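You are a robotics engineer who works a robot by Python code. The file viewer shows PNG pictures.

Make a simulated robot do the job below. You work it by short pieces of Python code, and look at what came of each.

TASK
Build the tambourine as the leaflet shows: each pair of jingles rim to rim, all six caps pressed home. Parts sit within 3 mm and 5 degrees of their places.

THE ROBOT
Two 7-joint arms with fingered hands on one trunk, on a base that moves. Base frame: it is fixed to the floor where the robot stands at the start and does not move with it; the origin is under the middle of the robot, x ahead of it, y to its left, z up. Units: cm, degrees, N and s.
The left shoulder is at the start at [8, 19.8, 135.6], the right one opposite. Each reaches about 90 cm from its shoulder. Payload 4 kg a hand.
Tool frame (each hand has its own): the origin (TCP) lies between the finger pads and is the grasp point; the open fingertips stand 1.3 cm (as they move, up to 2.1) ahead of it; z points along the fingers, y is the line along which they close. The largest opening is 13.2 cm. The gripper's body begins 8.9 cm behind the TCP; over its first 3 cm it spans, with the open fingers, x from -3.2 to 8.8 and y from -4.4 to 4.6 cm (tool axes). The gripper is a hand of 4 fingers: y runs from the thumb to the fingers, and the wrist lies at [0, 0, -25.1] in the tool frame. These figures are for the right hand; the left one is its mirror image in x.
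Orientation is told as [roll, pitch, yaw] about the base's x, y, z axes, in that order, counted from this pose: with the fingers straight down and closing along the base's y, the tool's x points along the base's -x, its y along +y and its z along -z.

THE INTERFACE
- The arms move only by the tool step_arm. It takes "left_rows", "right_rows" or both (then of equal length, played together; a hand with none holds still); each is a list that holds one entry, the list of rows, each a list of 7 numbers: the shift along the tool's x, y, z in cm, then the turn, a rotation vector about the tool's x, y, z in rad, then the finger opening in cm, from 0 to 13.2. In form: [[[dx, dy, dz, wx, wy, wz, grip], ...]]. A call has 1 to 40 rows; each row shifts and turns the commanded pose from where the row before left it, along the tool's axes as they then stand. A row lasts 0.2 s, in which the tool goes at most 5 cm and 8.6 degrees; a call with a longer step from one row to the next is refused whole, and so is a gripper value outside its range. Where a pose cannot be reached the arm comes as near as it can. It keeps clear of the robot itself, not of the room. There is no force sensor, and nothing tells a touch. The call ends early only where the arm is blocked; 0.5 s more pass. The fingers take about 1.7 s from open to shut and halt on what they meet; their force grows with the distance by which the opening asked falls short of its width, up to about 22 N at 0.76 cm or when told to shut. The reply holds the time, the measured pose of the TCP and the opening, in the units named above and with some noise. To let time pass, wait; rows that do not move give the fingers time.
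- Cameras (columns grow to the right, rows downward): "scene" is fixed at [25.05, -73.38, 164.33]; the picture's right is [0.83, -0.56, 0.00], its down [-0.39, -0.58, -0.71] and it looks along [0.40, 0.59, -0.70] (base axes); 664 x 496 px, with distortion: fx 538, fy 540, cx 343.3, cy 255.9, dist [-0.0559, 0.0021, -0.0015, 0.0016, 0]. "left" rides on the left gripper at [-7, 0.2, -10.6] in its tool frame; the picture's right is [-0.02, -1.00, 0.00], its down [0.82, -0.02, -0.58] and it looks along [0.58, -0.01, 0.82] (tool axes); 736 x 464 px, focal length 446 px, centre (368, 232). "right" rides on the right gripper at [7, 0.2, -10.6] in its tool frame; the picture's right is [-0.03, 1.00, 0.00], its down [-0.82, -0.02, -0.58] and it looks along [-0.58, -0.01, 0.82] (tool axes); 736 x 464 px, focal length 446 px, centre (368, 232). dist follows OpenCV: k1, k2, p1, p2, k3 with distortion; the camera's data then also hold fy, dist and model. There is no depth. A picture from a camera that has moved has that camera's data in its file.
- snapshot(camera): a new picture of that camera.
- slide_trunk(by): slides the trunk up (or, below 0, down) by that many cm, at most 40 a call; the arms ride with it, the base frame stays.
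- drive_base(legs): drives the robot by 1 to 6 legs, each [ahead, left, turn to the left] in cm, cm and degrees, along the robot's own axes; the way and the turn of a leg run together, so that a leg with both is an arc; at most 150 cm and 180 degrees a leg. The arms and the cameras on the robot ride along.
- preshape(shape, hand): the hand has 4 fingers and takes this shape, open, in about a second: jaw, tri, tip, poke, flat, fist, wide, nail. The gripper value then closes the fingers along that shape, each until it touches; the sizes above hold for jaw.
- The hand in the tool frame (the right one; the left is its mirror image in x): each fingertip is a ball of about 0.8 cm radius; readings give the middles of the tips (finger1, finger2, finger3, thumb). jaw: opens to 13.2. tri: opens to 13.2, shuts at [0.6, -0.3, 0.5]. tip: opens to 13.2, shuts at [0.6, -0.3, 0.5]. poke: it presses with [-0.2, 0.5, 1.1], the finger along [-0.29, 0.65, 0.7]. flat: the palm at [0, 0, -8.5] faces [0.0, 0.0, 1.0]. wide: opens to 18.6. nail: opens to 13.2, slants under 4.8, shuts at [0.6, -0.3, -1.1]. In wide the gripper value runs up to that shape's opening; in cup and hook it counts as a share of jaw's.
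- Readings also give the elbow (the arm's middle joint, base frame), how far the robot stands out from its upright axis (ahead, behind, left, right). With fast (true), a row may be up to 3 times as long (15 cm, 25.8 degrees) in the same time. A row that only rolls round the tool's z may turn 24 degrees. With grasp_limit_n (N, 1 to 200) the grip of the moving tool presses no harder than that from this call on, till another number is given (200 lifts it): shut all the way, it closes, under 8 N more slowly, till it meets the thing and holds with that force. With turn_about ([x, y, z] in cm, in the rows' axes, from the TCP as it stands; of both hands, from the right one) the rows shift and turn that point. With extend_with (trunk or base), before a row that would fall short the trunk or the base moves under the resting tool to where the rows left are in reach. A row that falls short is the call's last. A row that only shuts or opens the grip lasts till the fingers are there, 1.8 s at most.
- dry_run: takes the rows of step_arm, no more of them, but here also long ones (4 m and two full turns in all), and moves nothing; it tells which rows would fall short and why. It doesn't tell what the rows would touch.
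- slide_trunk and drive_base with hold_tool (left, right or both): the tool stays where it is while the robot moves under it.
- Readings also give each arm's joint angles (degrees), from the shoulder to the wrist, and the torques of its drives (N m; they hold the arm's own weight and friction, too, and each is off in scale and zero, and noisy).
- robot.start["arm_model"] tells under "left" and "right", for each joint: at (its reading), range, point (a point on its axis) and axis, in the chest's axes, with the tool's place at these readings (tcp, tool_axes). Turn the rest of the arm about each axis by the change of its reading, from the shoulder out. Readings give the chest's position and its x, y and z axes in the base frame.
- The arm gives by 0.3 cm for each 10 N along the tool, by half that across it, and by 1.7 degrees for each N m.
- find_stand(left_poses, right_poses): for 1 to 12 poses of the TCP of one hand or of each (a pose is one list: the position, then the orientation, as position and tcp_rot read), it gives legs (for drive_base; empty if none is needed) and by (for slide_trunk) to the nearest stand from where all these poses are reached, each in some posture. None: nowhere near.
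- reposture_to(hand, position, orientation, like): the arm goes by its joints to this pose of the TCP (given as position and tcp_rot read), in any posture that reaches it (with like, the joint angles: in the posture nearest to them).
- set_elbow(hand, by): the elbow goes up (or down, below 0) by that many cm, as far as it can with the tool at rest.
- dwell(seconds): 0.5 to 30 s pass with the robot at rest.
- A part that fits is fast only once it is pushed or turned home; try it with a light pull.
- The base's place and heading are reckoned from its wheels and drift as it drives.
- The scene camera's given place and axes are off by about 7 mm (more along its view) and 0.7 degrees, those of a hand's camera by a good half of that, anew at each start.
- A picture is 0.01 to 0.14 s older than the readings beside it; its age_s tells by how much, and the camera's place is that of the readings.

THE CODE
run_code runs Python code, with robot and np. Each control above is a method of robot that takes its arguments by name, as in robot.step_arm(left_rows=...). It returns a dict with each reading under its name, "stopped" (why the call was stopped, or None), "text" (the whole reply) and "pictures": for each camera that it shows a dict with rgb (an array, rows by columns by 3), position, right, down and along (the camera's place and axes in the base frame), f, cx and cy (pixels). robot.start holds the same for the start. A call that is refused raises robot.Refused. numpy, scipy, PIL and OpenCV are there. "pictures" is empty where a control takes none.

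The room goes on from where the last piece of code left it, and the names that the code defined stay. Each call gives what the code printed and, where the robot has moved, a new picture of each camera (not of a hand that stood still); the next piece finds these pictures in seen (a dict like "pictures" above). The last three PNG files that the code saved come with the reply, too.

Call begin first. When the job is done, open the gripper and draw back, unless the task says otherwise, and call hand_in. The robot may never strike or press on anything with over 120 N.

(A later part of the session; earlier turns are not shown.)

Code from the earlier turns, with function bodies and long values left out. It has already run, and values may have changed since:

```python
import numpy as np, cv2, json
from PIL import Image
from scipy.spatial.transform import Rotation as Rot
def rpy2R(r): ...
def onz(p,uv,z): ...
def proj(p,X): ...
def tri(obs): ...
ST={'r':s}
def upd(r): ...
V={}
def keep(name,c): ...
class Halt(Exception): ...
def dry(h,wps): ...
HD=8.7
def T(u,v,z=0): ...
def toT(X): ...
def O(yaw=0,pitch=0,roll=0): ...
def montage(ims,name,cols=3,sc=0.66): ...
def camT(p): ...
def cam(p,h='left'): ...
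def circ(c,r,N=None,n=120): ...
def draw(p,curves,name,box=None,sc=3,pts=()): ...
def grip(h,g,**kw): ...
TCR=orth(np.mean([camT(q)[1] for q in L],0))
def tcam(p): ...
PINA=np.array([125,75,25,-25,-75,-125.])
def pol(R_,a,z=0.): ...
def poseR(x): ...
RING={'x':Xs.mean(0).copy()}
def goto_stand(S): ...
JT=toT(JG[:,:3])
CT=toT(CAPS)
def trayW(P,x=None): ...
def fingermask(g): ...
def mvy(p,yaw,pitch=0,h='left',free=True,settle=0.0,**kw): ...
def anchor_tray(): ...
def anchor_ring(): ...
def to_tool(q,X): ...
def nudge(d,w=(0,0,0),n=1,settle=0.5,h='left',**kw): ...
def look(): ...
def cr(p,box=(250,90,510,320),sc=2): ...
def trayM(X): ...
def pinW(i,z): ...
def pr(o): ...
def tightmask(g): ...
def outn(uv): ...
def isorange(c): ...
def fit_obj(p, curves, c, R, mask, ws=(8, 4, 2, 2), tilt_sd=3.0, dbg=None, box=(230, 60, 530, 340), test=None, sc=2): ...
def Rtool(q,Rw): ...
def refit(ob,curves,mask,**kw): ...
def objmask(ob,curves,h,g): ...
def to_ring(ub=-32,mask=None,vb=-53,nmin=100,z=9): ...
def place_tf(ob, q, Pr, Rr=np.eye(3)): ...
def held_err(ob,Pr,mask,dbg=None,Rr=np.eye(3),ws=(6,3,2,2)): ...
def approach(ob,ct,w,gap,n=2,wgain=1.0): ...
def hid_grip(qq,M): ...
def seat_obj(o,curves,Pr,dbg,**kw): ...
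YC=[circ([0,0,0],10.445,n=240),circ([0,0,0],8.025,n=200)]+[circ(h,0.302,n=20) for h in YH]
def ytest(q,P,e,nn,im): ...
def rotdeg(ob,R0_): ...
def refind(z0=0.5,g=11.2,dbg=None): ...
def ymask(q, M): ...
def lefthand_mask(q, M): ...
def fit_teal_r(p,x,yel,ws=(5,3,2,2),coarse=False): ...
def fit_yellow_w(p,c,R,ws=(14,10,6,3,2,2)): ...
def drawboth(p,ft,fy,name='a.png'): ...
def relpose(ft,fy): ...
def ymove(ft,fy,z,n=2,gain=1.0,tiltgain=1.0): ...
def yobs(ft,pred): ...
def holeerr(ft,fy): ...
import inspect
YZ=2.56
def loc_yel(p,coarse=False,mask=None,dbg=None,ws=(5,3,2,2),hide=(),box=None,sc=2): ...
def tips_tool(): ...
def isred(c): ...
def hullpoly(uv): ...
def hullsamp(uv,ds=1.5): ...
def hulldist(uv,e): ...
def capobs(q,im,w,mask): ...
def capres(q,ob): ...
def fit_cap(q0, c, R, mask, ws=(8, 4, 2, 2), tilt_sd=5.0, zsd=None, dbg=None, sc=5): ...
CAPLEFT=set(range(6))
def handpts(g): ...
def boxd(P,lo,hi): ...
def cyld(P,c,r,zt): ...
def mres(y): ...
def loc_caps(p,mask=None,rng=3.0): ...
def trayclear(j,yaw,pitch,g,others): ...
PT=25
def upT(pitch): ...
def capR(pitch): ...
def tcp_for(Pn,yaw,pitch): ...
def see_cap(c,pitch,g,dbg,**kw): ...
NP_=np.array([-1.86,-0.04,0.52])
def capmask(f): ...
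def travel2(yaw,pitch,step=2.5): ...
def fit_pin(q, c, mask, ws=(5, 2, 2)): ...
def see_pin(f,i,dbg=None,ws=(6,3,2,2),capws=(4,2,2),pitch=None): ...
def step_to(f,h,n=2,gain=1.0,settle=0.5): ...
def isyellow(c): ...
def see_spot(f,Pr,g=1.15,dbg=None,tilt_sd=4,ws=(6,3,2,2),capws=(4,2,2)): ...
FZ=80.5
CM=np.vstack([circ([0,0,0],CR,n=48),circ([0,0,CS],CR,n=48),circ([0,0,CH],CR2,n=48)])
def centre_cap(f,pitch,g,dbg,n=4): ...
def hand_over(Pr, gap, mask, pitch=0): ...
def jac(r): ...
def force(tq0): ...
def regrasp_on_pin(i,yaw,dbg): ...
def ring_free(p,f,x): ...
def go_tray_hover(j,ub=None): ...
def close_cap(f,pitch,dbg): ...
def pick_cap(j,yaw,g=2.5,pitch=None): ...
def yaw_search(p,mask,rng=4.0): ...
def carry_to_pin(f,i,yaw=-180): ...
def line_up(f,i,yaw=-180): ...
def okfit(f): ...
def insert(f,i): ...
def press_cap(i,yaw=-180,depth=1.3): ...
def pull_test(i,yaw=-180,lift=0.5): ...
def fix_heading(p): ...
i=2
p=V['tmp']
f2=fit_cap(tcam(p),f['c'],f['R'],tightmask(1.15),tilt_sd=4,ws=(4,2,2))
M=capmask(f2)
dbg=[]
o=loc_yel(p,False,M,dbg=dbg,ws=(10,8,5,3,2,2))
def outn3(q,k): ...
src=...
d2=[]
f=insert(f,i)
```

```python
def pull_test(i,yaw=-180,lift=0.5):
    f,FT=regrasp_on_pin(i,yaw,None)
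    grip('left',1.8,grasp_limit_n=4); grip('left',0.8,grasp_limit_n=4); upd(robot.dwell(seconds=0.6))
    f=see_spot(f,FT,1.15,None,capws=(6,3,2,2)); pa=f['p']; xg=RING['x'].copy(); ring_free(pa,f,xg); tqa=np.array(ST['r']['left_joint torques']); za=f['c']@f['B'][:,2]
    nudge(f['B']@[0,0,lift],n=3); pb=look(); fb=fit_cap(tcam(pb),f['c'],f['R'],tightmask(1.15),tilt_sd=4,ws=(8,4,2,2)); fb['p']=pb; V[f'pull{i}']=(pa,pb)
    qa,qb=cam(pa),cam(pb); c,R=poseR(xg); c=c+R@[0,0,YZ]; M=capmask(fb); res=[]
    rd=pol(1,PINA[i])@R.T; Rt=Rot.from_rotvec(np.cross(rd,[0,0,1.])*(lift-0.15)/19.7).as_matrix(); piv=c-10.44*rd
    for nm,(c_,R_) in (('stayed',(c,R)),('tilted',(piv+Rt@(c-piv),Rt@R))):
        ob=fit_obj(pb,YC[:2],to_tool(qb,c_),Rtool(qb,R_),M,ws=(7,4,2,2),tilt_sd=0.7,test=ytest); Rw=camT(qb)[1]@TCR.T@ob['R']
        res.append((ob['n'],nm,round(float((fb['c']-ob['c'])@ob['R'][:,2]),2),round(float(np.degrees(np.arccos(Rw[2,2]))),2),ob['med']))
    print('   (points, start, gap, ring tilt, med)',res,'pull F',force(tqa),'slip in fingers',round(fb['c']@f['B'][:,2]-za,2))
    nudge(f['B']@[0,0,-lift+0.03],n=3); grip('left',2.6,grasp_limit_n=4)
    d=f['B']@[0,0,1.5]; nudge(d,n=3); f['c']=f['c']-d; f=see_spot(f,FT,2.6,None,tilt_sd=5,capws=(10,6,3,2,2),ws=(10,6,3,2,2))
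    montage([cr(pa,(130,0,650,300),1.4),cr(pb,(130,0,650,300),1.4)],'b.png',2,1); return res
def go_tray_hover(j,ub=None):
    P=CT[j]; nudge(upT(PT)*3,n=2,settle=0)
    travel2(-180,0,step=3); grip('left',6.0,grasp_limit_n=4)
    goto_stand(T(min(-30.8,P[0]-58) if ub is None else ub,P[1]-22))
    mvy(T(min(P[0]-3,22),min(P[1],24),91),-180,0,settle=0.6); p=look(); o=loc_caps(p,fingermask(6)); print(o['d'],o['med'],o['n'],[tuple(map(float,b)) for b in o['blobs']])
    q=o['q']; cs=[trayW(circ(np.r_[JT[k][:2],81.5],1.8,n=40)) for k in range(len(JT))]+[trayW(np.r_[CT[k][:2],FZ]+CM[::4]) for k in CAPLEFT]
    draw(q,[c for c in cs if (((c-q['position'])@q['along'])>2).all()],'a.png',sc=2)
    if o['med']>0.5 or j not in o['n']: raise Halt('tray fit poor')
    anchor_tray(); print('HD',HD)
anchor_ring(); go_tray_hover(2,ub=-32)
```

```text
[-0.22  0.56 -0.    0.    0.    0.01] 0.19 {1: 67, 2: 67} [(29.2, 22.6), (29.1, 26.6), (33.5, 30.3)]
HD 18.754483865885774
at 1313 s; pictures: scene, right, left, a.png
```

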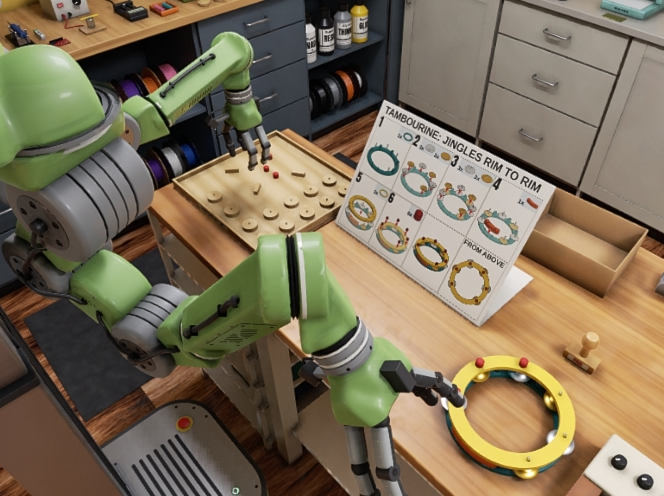

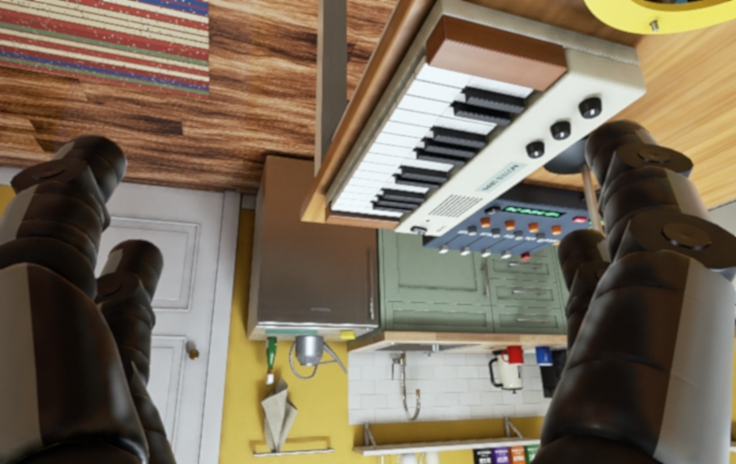

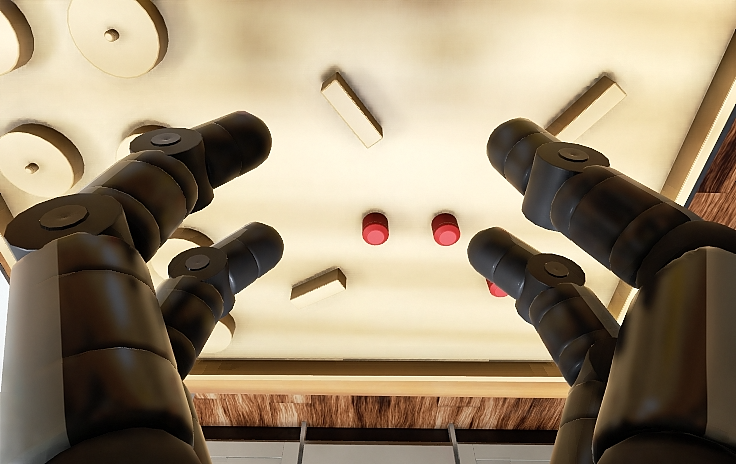

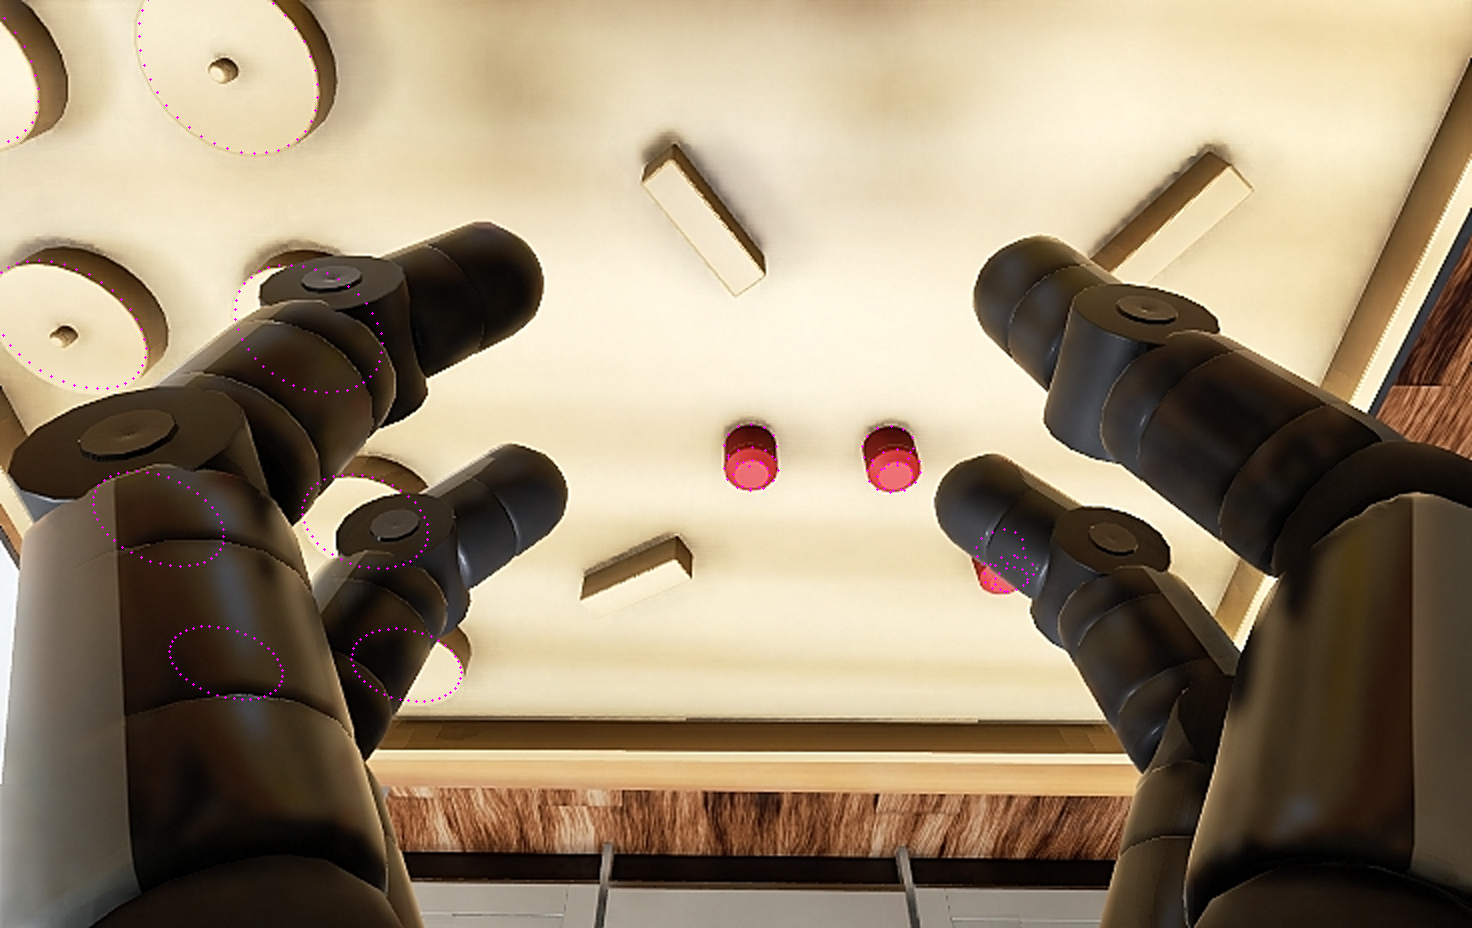

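```python
q=cam(V['tmp']); SUP={}
def tp(uvs,q_=q): return np.array([trayM(onz(q_,np.array(uv)/2-.25,81.67))[:2] for uv in uvs])
SUP['s-1-1']=tp([(643,182),(673,156),(765,272),(737,295)]); SUP['s1-1']=tp([(581,600),(672,553),(692,573),(603,620)])
for k,v in SUP.items(): print(k,np.round(v,2))
print('s-11',np.round(tp([(1231,164),(1253,189)]),2))
def polyd(P,Q,zt):
    d=np.array([max(0,-cv2.pointPolygonTest(Q.astype(np.float32),(float(a),float(b)),True)) for a,b in P[:,:2]]); return np.hypot(d,np.maximum(P[:,2]-zt,0))
def clear2(j,yaw,pitch,g,others):
    R=rpy2R((0,pitch,yaw)); P,Rr=handpts(g); P=(P-NP_)@R.T+np.r_[CT[j][:2],80.5+1.09]
    D={f'c{k}':cyld(P,CT[k],0.75,81.95) for k in others}
    for k,Q in SUP.items(): D[k]=polyd(P,Q,81.7)
    k=min(D,key=lambda k:(D[k]-Rr).min()); return round(float((D[k]-Rr).min()),2),k
print([(y,)+clear2(2,y,25,2.5,[0,1]) for y in range(-270,-120,10)])
for y in (-150,-225,-265): print(y,dry('left',[(tcp_for(trayW(np.r_[CT[2][:2],FZ+4.4]),(y-180)/2,12),O((y-180)/2,12)),(tcp_for(trayW(np.r_[CT[2][:2],FZ+1.0]),y,PT),O(y,PT))]))
```

```text
s-1-1 [[21.3  19.92]
 [20.7  20.61]
 [23.41 22.81]
 [24.03 22.15]]
s1-1 [[34.56 17.56]
 [32.52 20.44]
 [33.32 21.04]
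 [35.43 18.2 ]]
s-11 [[20.52 33.18]
 [21.06 33.89]]
[(-270, 1.31, 's1-1'), (-260, 0.9, 's1-1'), (-250, 0.66, 's1-1'), (-240, 0.65, 's1-1'), (-230, 0.73, 's1-1'), (-220, 0.71, 'c1'), (-210, 0.22, 'c1'), (-200, -0.06, 'c1'), (-190, -0.2, 'c1'), (-180, -0.19, 'c1'), (-170, 0.02, 'c1'), (-160, 0.38, 'c1'), (-150, 0.78, 'c1'), (-140, 0.52, 'c1'), (-130, 0.38, 'c1')]
-150 every row is in reach
-225 every row is in reach
-265 every row is in reach
at 1313 s; pictures: scene
```

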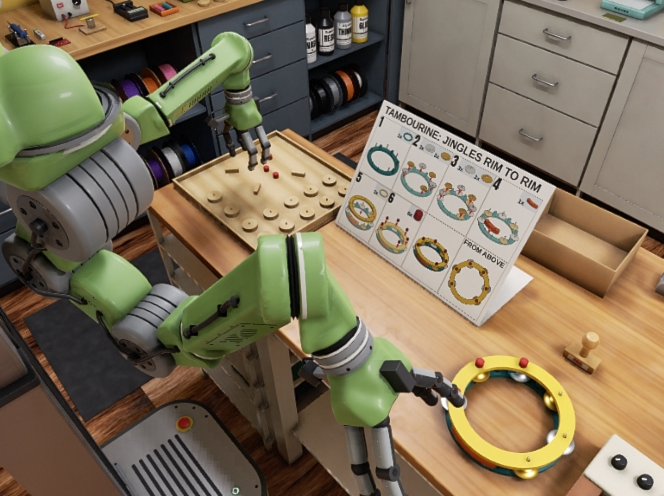

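```python
f=pick_cap(2,-265,g=2.5)
```

```text
cap off [ 0.13 -0.32 -3.48] tilt [ 0.  -0.1] med 0.12 118 25 zw 80.43 err [ 0.03 -0.13 -0.12]
   cap off [-0.17  0.02 -1.9 ] tilt [ 0.1 -0. ] med 0.13 129 23 zw 80.4 err [ 0.01 -0.1   0.01]
   cap off [-0.03  0.16 -0.75] tilt [ 0.1 -0.1] med 0.13 125 22 zw 80.43 err [0.05 0.02 0.15]
   cap off [-0.01  0.07 -0.24] tilt [ 0.1 -0. ] med 0.14 121 21 zw 80.46 err [ 0.15 -0.25  0.13]
   cap off [-0.13  0.02 -0.18] tilt [ 0. -0.] med 0.11 130 21 zw 80.48 err [0.15 0.02 0.14]
  width 1.11 near pair 1.14
   cap off [-0.25 -0.   -0.18] tilt [0.7 0.1] med 0.12 48 16 zw 80.47 err [ 0.11 -0.13  0.09]
   cap off [-0.17 -0.02 -0.13] tilt [-0.5 -0.2] med 0.17 49 16 zw 80.93 err [ 0.06 -0.04  0.08]
   cap off [-0.28 -0.02 -0.22] tilt [-0.3  0.1] med 0.11 83 17 zw 83.28 err [ 0.13 -0.17  0.21]
at 1329 s; pictures: scene, left, a.png
```

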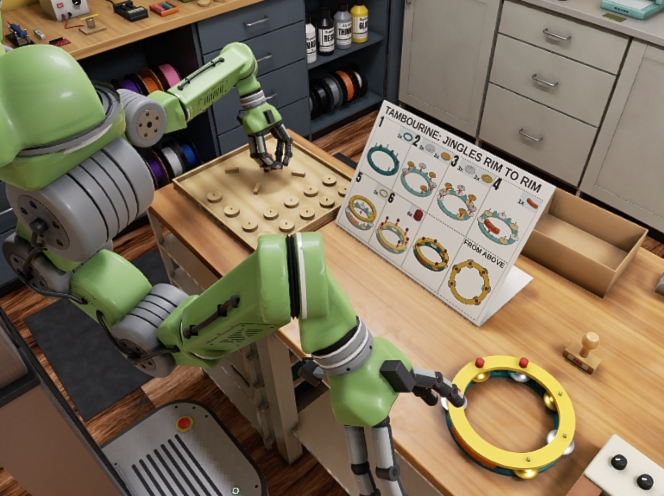

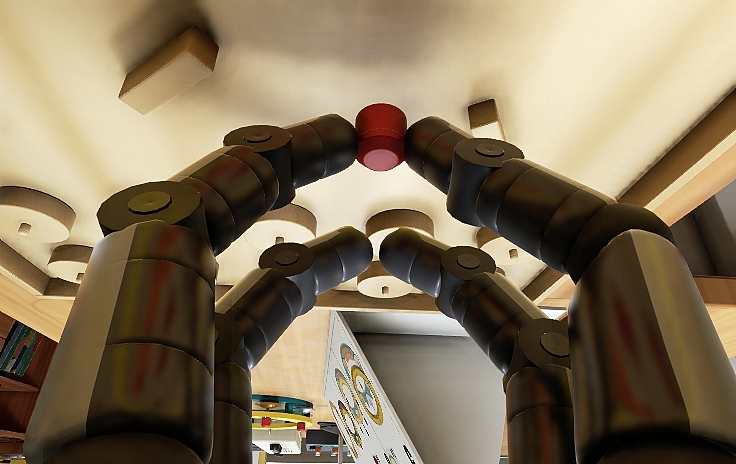

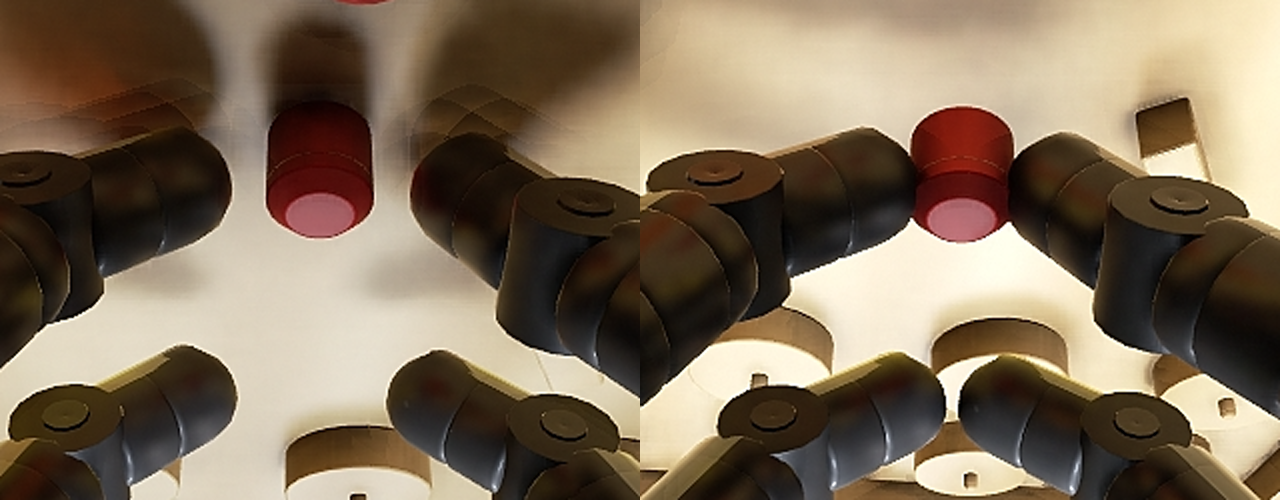

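```python
i=3; f=carry_to_pin(f,i); f=line_up(f,i)
```

```text
cap off [-0.16  0.05  0.02] tilt [1.8 3.1] med 0.22 59 19 zw 88.78 err [-0.05 -0.05 -0.  ]
{'d': array([ 0.65, -0.67,  0.15,  0.  , -0.01,  0.  ]), 'med': 0.1, 'n': 113, 'nh': 0}
  yaw None
{'d': array([-0.  ,  0.  ,  0.  , -0.  , -0.  ,  0.44]), 'med': 0.13, 'n': 131, 'nh': 18}
HD 19.19166477958212
   pin-cap [ 0.25 -0.33 -2.08] captilt [-0.4  1.8] slip [-0.2  -0.01 -0.21] cap 0.12 71 | ring d [-0.1   0.02 -0.16 -0.06] 0.11 110 14 | pin [-0.02  0.07] 42 err [0.07 0.01 0.1 ]
   pin-cap [-0.02  0.06 -1.11] captilt [-0.  1.] slip [-0.04  0.   -0.05] cap 0.12 70 | ring d [0.1  0.01 0.04 0.08] 0.11 98 18 | pin [-0.01  0.07] 44 err [-0.12 -0.   -0.04]
at 1343 s; pictures: scene, right, left, a.png, b.png
```

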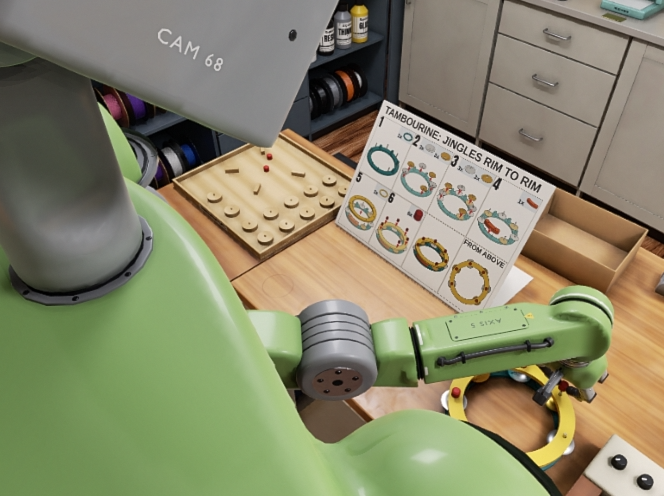

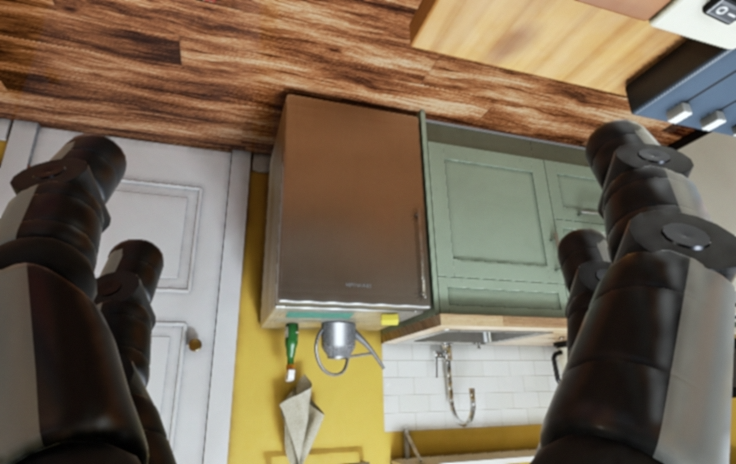

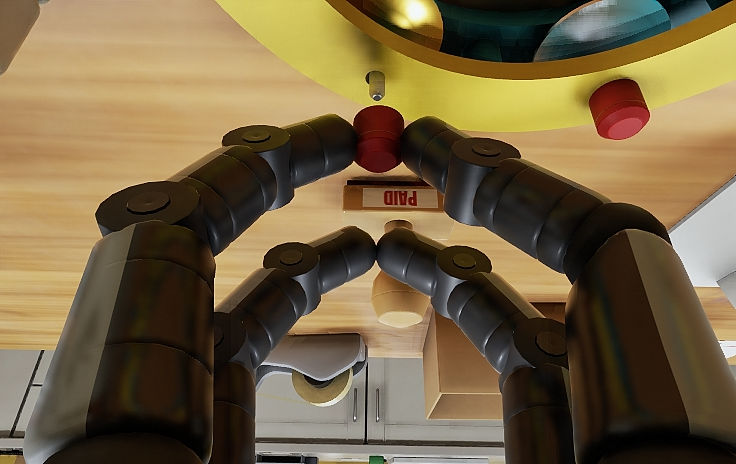

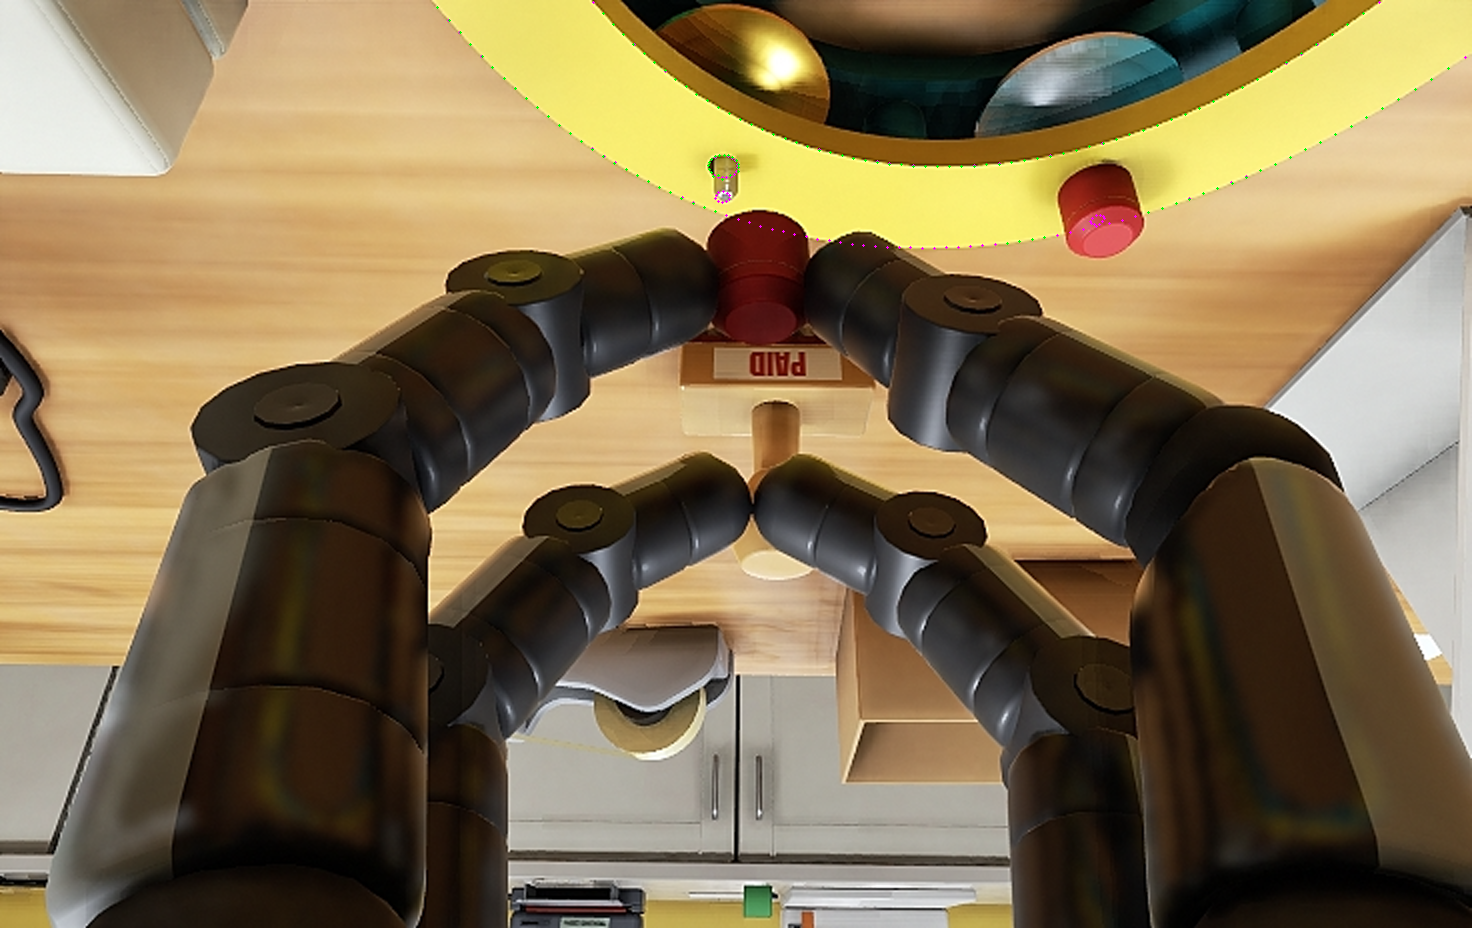

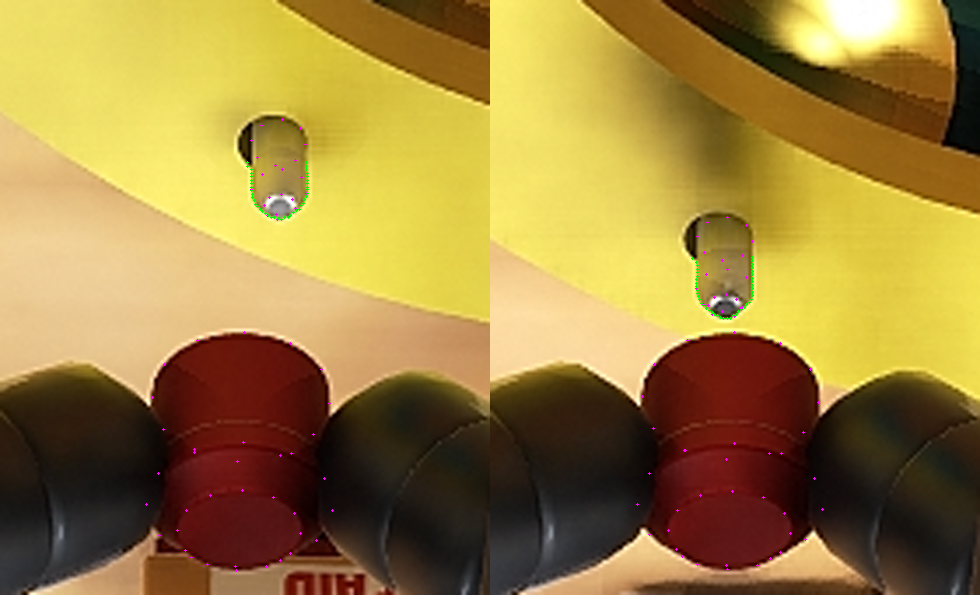

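```python
print(see_cap(f['c'],PT,1.15,None,tilt_sd=4,ws=(4,2,2))['off'])
f=insert(f,i)
if abs(f['e'][2])<0.15 and np.linalg.norm(f['e'][:2])<0.2:
    ims=press_cap(i,depth=1.35); montage(ims,'a.png',2,1); gap=pull_test(i)
```

```text
cap off [-0.39  0.04 -0.25] tilt [-0.4  0.7] med 0.12 72 21 zw 85.26 err [-0.12 -0.   -0.04]
[-0.39  0.04 -0.25]
   pin-cap [ 0.03  0.01 -0.48] captilt [-0.3  1. ] slip [ 0.01 -0.    0.  ] cap 0.11 68 | ring d [ 0.01  0.18 -0.11 -0.  ] 0.09 83 10 | pin [-0.    0.08] 10 err [-0.07  0.03  0.01]
   pin-cap [ 0.05  0.09 -0.15] captilt [-0.1  0.6] slip [ 0. -0. -0.] cap 0.12 66 | ring d [-0.07 -0.14  0.15  0.  ] 0.12 74 4 | pin None 0 err [-0.12  0.11 -0.02]
   pin-cap [-0.07  0.06 -0.16] captilt [-0.1  0.5] slip [0. 0. 0.] cap 0.13 64 | ring d [ 0.04  0.09 -0.24  0.06] 0.12 74 3 | pin None 0 err [-0.06  0.02  0.03]
   pin-cap [ 0.03 -0.04 -0.07] captilt [-0.4  0.9] slip [-0. -0.  0.] cap 0.11 67 | ring d [-0.03  0.04  0.29 -0.1 ] 0.13 73 1 | pin None 0 err [ 0.07  0.06 -0.09]
   pin-cap [ 0.05 -0.08  0.15] captilt [-0.4  0.9] slip [0.02 0.   0.02] cap 0.13 69 | ring d [-0.01  0.03 -0.02 -0.  ] 0.13 70 0 | pin None 0 err [ 0.13 -0.08 -0.05]
   pin-cap [ 0.03 -0.04  0.5 ] captilt [-1.3  0.2] slip [-0.   -0.03 -0.01] cap 0.12 73 | ring d [ 0.02 -0.07 -0.08  0.  ] 0.14 70 0 | pin None 0 err [ 0.17 -0.03 -0.11]
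   pin-cap [ 0.   -0.    0.52] captilt [-0.1  2.9] slip [-0.04  0.03  0.02] cap 0.13 77 | ring d [ 0.02 -0.02 -0.    0.  ] 0.1 65 0 | pin None 0 err [-0.02  0.01 -0.02]
   spot-cap [-0.15  0.06 -0.04] captilt [  0.4 -11.8] slip [ 0.12  0.03 -0.3 ] cap 0.24 113 | ring d [ 0.01  0.01 -0.02 -0.  ] 0.12 73 0 err [-0.03  0.02 -0.03]
   spot-cap [0.05 0.06 0.05] captilt [-0.  -0.7] slip [-0.09 -0.03 -0.06] cap 0.12 104 | ring d [-0.12  0.04  0.05  0.  ] 0.11 68 0 err [ 0.12  0.02 -0.01]
   top-tips [-0.09  0.18 -1.57] ring d [ 0.04 -0.1   0.03 -0.  ] 0.07 90 0 err [0.14 0.15 0.  ] tq [0.92, 22.01, 11.63, 4.52, 0.11, -0.01, -0.05]
   top-tips [-0.08  0.1  -0.45] ring d [-0.01  0.06 -0.04 -0.  ] 0.08 82 0 err [-0.1   0.12 -0.03] tq [0.76, 22.59, 11.44, 4.58, 0.15, 0.03, -0.06]
   top-tips [ 0.01 -0.07 -0.1 ] ring d [ 0.1   0.01 -0.06  0.  ] 0.09 79 0 err [-0.08  0.17  0.46] tq [0.34, 19.64, 9.57, 3.3, 0.11, 0.4, -0.05]
   F [-1.3  1.   5.6]
   top-tips [ 0.02 -0.09 -0.06] ring d [-0.01 -0.06  0.15 -0.  ] 0.1 79 0 err [-0.06  0.14  1.42] tq [-0.25, 10.99, 3.23, -0.46, 0.51, 1.15, -0.07]
   F [-2.   3.7 21.2]
   cap off [-0.39  0.06 -2.04] tilt [-0.1 -0.3] med 0.12 96 23 zw 83.26 err [-0.1   0.01  0.04]
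   spot-cap [ 0.05 -0.    0.03] captilt [ 0.1 -0.7] slip [-0.01 -0.   -0.01] cap 0.11 99 | ring d [ 0.03  0.06 -0.12  0.  ] 0.11 68 0 err [-0.1   0.01  0.04]
   cap off [-0.39  0.06 -2.05] tilt [-0.1 -0.3] med 0.12 98 23 zw 83.25 err [-0.1   0.01  0.04]
   cap off [-0.06  0.08 -0.51] tilt [-0.1 -0.1] med 0.15 120 21 zw 83.3 err [-0.21  0.19 -0.04]
   cap off [-0.03  0.03 -0.25] tilt [-0.  0.] med 0.13 121 20 zw 83.23 err [-0.2   0.12 -0.  ]
   cap off [-0.04 -0.04 -0.22] tilt [-0.1 -0.1] med 0.14 128 21 zw 83.31 err [-0.17  0.01 -0.01]
   spot-cap [ 0.03  0.   -0.02] captilt [0.1 0.8] slip [0.01 0.03 0.02] cap 0.19 86 | ring d [-0.12 -0.14  0.01  0.  ] 0.12 72 0 err [-0.16  0.03 -0.03]
   cap over ring top 0.02 ring tilt 0.07 centre z 83.29 cap z 83.3 0.12 74
   (points, start, gap, ring tilt, med) [(0, 'stayed', -18.49, 35.27, 0.0), (69, 'tilted', 0.02, 1.09, 0.13)] pull F [-0.2 -0.3 -2.2] slip in fingers -0.07
   spot-cap [ 0.   -0.05  0.  ] captilt [-0.2 -0.1] slip [ 0.04  0.09 -0.03] cap 0.16 103 | ring d [ 0.1   0.09  0.07 -0.  ] 0.1 68 0 err [-0.04  0.01 -0.01]
at 1381 s; pictures: scene, left, a.png, b.png
```

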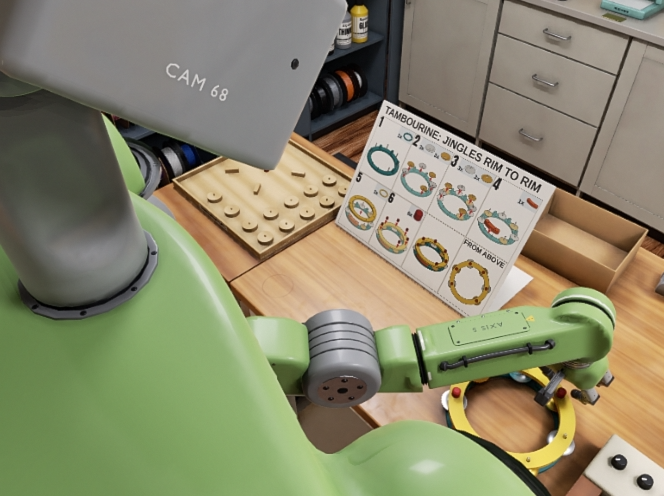

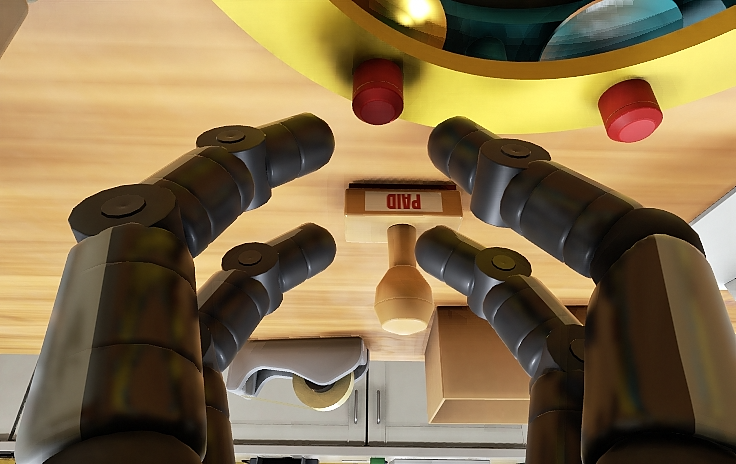

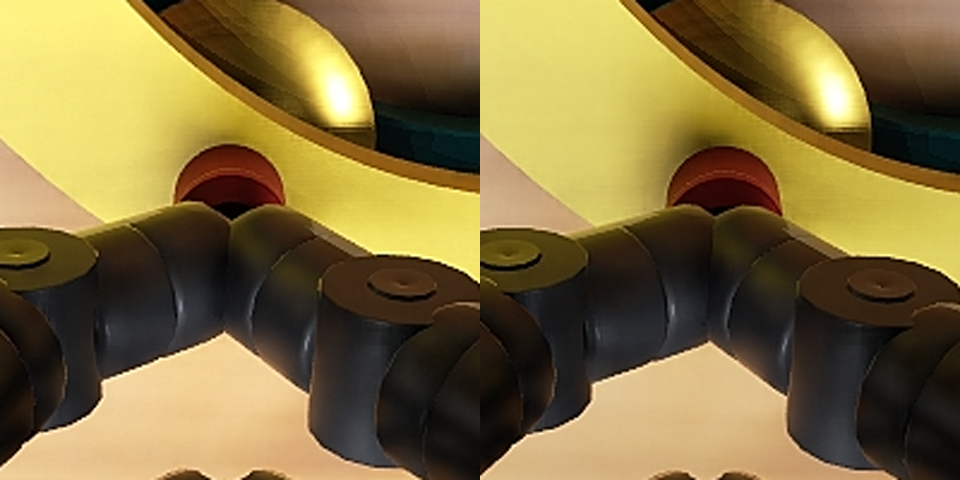

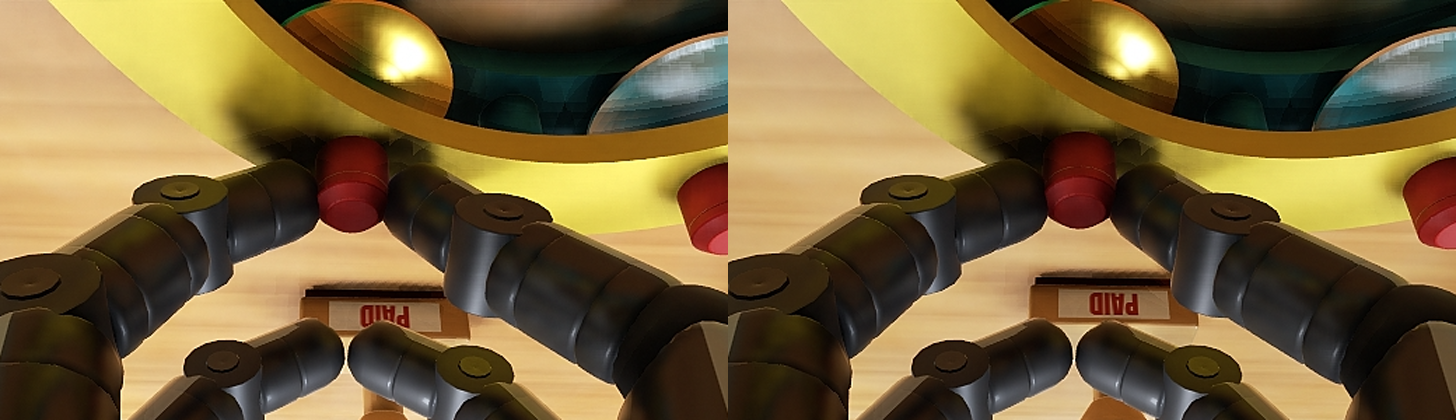

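```python
anchor_ring(); nudge(upT(PT)*4,n=3,settle=0)
mvy(T(16,-63,94),-180,0,step=3); grip('left',10,grasp_limit_n=4); upd(robot.dwell(seconds=0.5))
p=keep('kb1','left'); o=loc_yel(p,False,fingermask(10),ws=(10,6,3,2,2)); pr(o); anchor_ring(); q=o['q']
L=lambda a,b: np.array([T(*(np.array(a)*(1-t)+np.array(b)*t)) for t in np.linspace(0,1,50)])
draw(q,[L((8,-71.9,85.4),(24,-71.9,85.4)),L((8,-71.9,80),(24,-71.9,80))],'a.png',sc=2)
mvy(T(13,-68,94),-180,0,step=3,settle=0.6); p=keep('kb2','left'); q=cam(p)
draw(q,[L((8,-71.9,85.4),(24,-71.9,85.4)),L((8,-71.9,80),(24,-71.9,80))],'b.png',sc=2)
print([np.round(toT(pinW(k,0))[:2],1) for k in (4,5)])
```

```text
{'d': array([ 0.06, -0.06, -0.08, -0.  ,  0.  , -0.38]), 'med': 0.12, 'n': 229, 'nh': 16}
[array([ 18.7, -66.3]), array([ 11.1, -64.5])]
at 1387 s; pictures: scene, left, a.png, b.png
```

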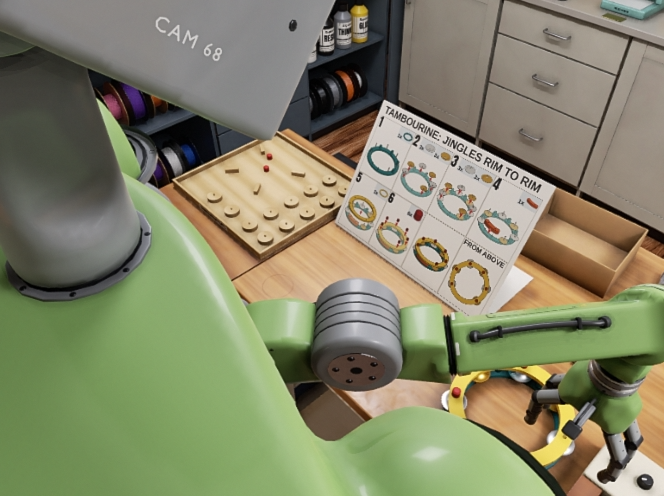

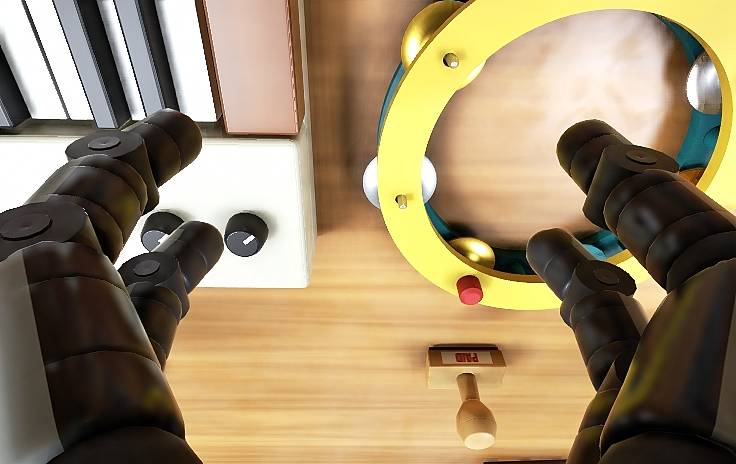

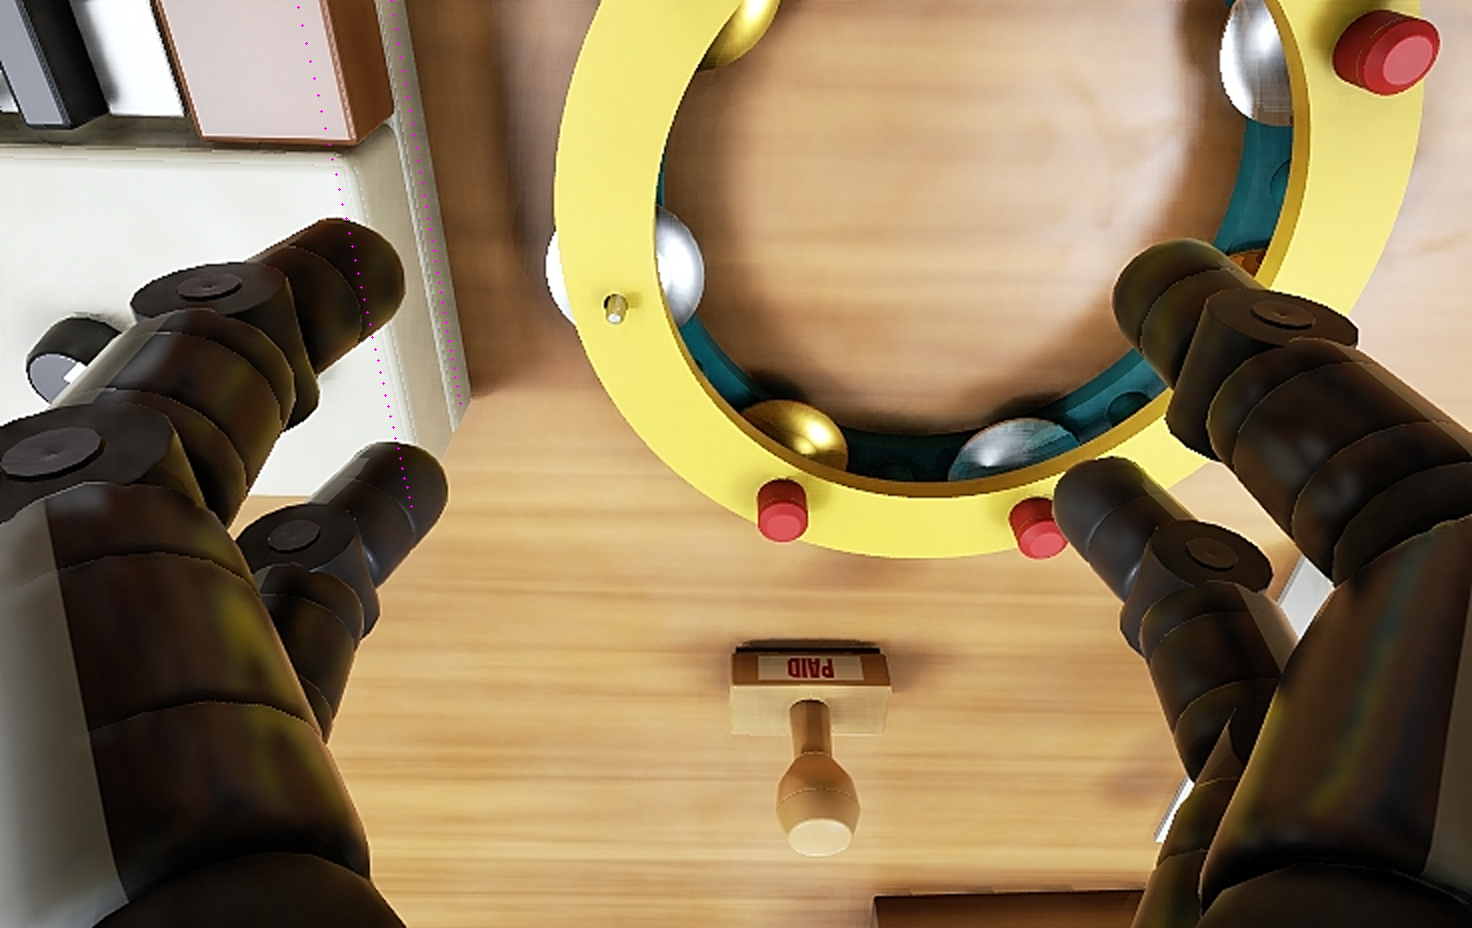

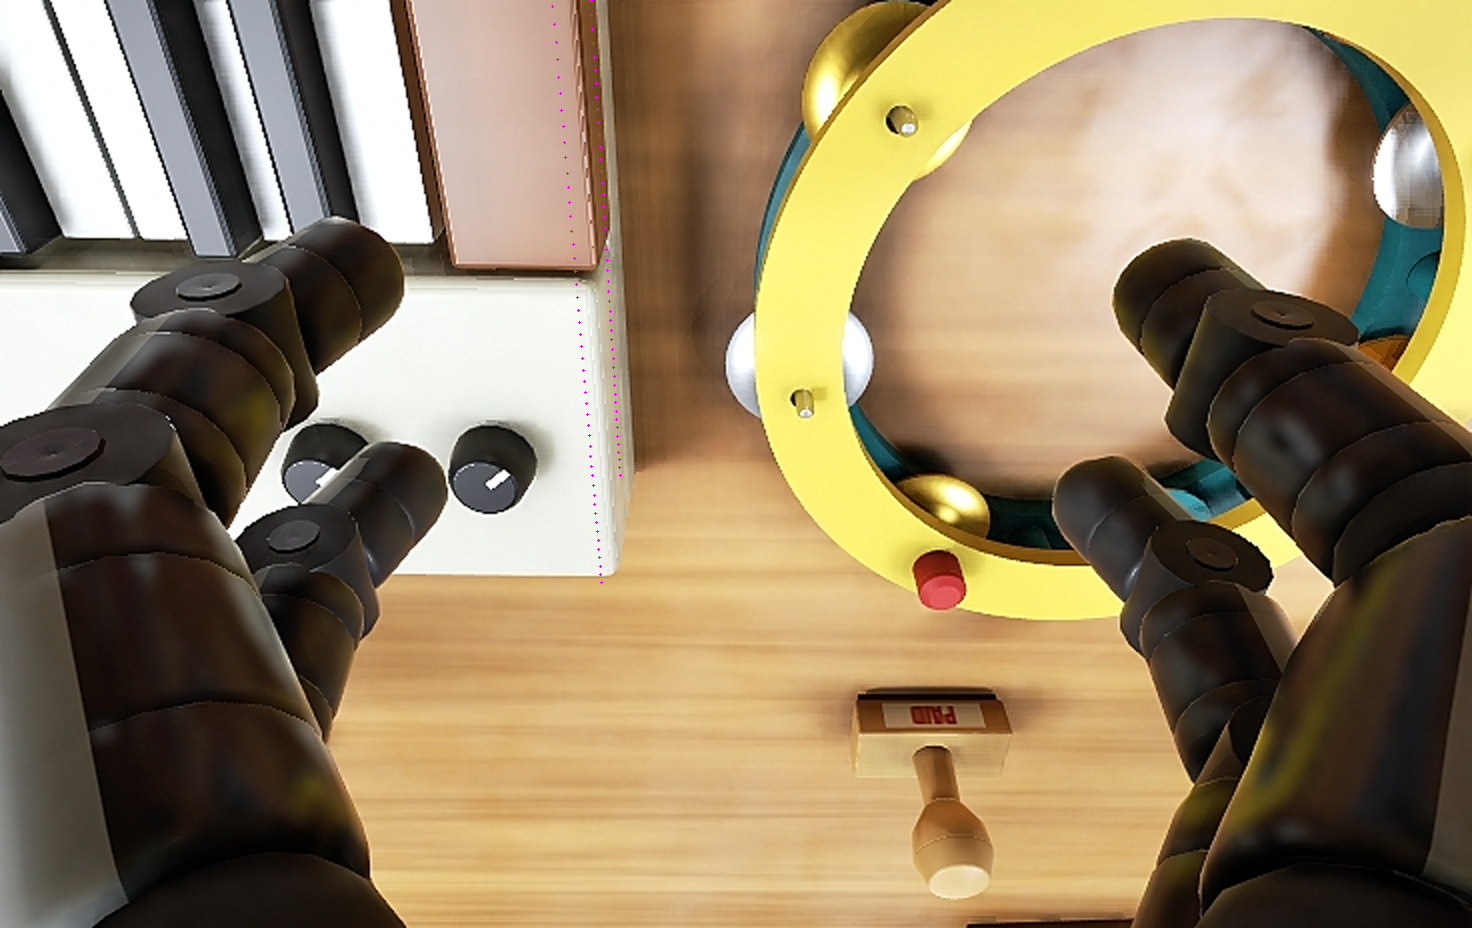

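```python
q1,q2=cam(V['kb1']),cam(V['kb2']); hf=lambda a:np.array(a)/2-.25
for a,b in (((354,143),(594,268)),((204,138),(452,265)),((616,318),(805,413))):
    X,r_=tri([(q1,hf(a)),(q2,hf(b))]); print(np.round(toT(X),2),np.round(r_,1))
for z in (85.4,85.9,86.4): print(z,[np.round(toT(onz(q2,hf(a),z))[:2],2) for a in ((597,290),(618,572),(490,485))])
print('low side',np.round(toT(onz(q2,hf((634,470)),80.5)),2),np.round(toT(onz(q1,hf((470,400)),80.5)),2))
def kbclear(k,yaw,pitch,g,h):
    R=rpy2R((0,pitch,yaw)); P,Rr=handpts(g); P=(P-NP_)@R.T+np.r_[toT(pinW(k,0))[:2],83.26+h]
    return round(float(min((boxd(P,(2,-120,80),(24.5,-71.4,86.0))-Rr).min(),(cyld(P,(19.6,-74.8),1.2,88)-Rr).min())),2)
for k in (4,5): print(k,[(y,kbclear(k,y,25,2.5,1.05),kbclear(k,y,0,2.6,2.2)) for y in range(-230,-100,10)])
```

```text
[ 14.28 -71.51  85.01] [0.2 0.1]
[ 14.43 -74.97  84.61] [0.5 0.5]
[ 18.67 -66.14  84.24] [0.2 0.2]
85.4 [array([ 14.66, -71.42]), array([ 23.58, -71.38]), array([ 20.47, -74.7 ])]
85.9 [array([ 14.43, -71.34]), array([ 23.12, -71.3 ]), array([ 20.09, -74.54])]
86.4 [array([ 14.2 , -71.26]), array([ 22.66, -71.23]), array([ 19.71, -74.38])]
low side [ 23.42 -71.34  80.5 ] [ 23.55 -71.39  80.5 ]
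4 [(-230, 0.32, -0.31), (-220, 0.35, -0.23), (-210, 0.45, -0.07), (-200, 0.57, 0.18), (-190, 0.69, 0.45), (-180, 0.49, 0.95), (-170, 0.39, 0.9), (-160, 0.38, 0.94), (-150, 0.48, 1.1), (-140, 0.68, 1.37), (-130, 0.99, 1.76), (-120, 1.34, 2.28), (-110, 1.81, 2.89)]
5 [(-230, 1.73, 0.79), (-220, 1.69, 0.82), (-210, 1.78, 1.02), (-200, 2.01, 1.36), (-190, 2.3, 1.87), (-180, 2.13, 2.55), (-170, 1.98, 2.47), (-160, 1.94, 2.53), (-150, 2.02, 2.71), (-140, 2.19, 3.03), (-130, 2.47, 3.46), (-120, 2.85, 4.0), (-110, 3.31, 4.63)]
at 1387 s; pictures: none, as the robot has not moved
```

```python
mvy(T(13,-58,93),-180,0,step=3)
def go_tray_hover2(j,ub,H):
    P=CT[j]; travel2(-180,0,step=3); grip('left',6.0,grasp_limit_n=4)
    goto_stand(T(ub,P[1]-22))
    mvy(T(*H),-180,0,settle=0.6); p=look(); o=loc_caps(p,fingermask(6)); print(o['d'],o['med'],o['n'],[tuple(map(float,b)) for b in o['blobs']])
    q=o['q']; cs=[trayW(circ(np.r_[JT[k][:2],81.5],1.8,n=40)) for k in range(len(JT))]+[trayW(np.r_[CT[k][:2],FZ]+CM[::4]) for k in CAPLEFT]+[trayW(np.c_[Q,np.full(4,81.67)]) for Q in SUP.values()]
    draw(q,[c for c in cs if (((c-q['position'])@q['along'])>2).all()],'a.png',sc=2)
    if o['med']>0.5 or j not in o['n']: raise Halt('tray fit poor')
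    anchor_tray(); print('HD',HD)
go_tray_hover2(1,-32,(23,28.5,91))
```

```text
[-1.27  0.49 -0.02  0.    0.   -0.08] 0.56 {0: 61, 1: 69} [(29.1, 26.7), (33.0, 30.6)]
Traceback (most recent call last):
  File "code167", line 10, in <module>
    go_tray_hover2(1,-32,(23,28.5,91))
    ~~~~~~~~~~~~~~^^^^^^^^^^^^^^^^^^^^
  File "code167", line 8, in go_tray_hover2
    if o['med']>0.5 or j not in o['n']: raise Halt('tray fit poor')
                                        ^^^^^^^^^^^^^^^^^^^^^^^^^^^
Halt: tray fit poor
at 1398 s; pictures: scene, right, left, a.png
```

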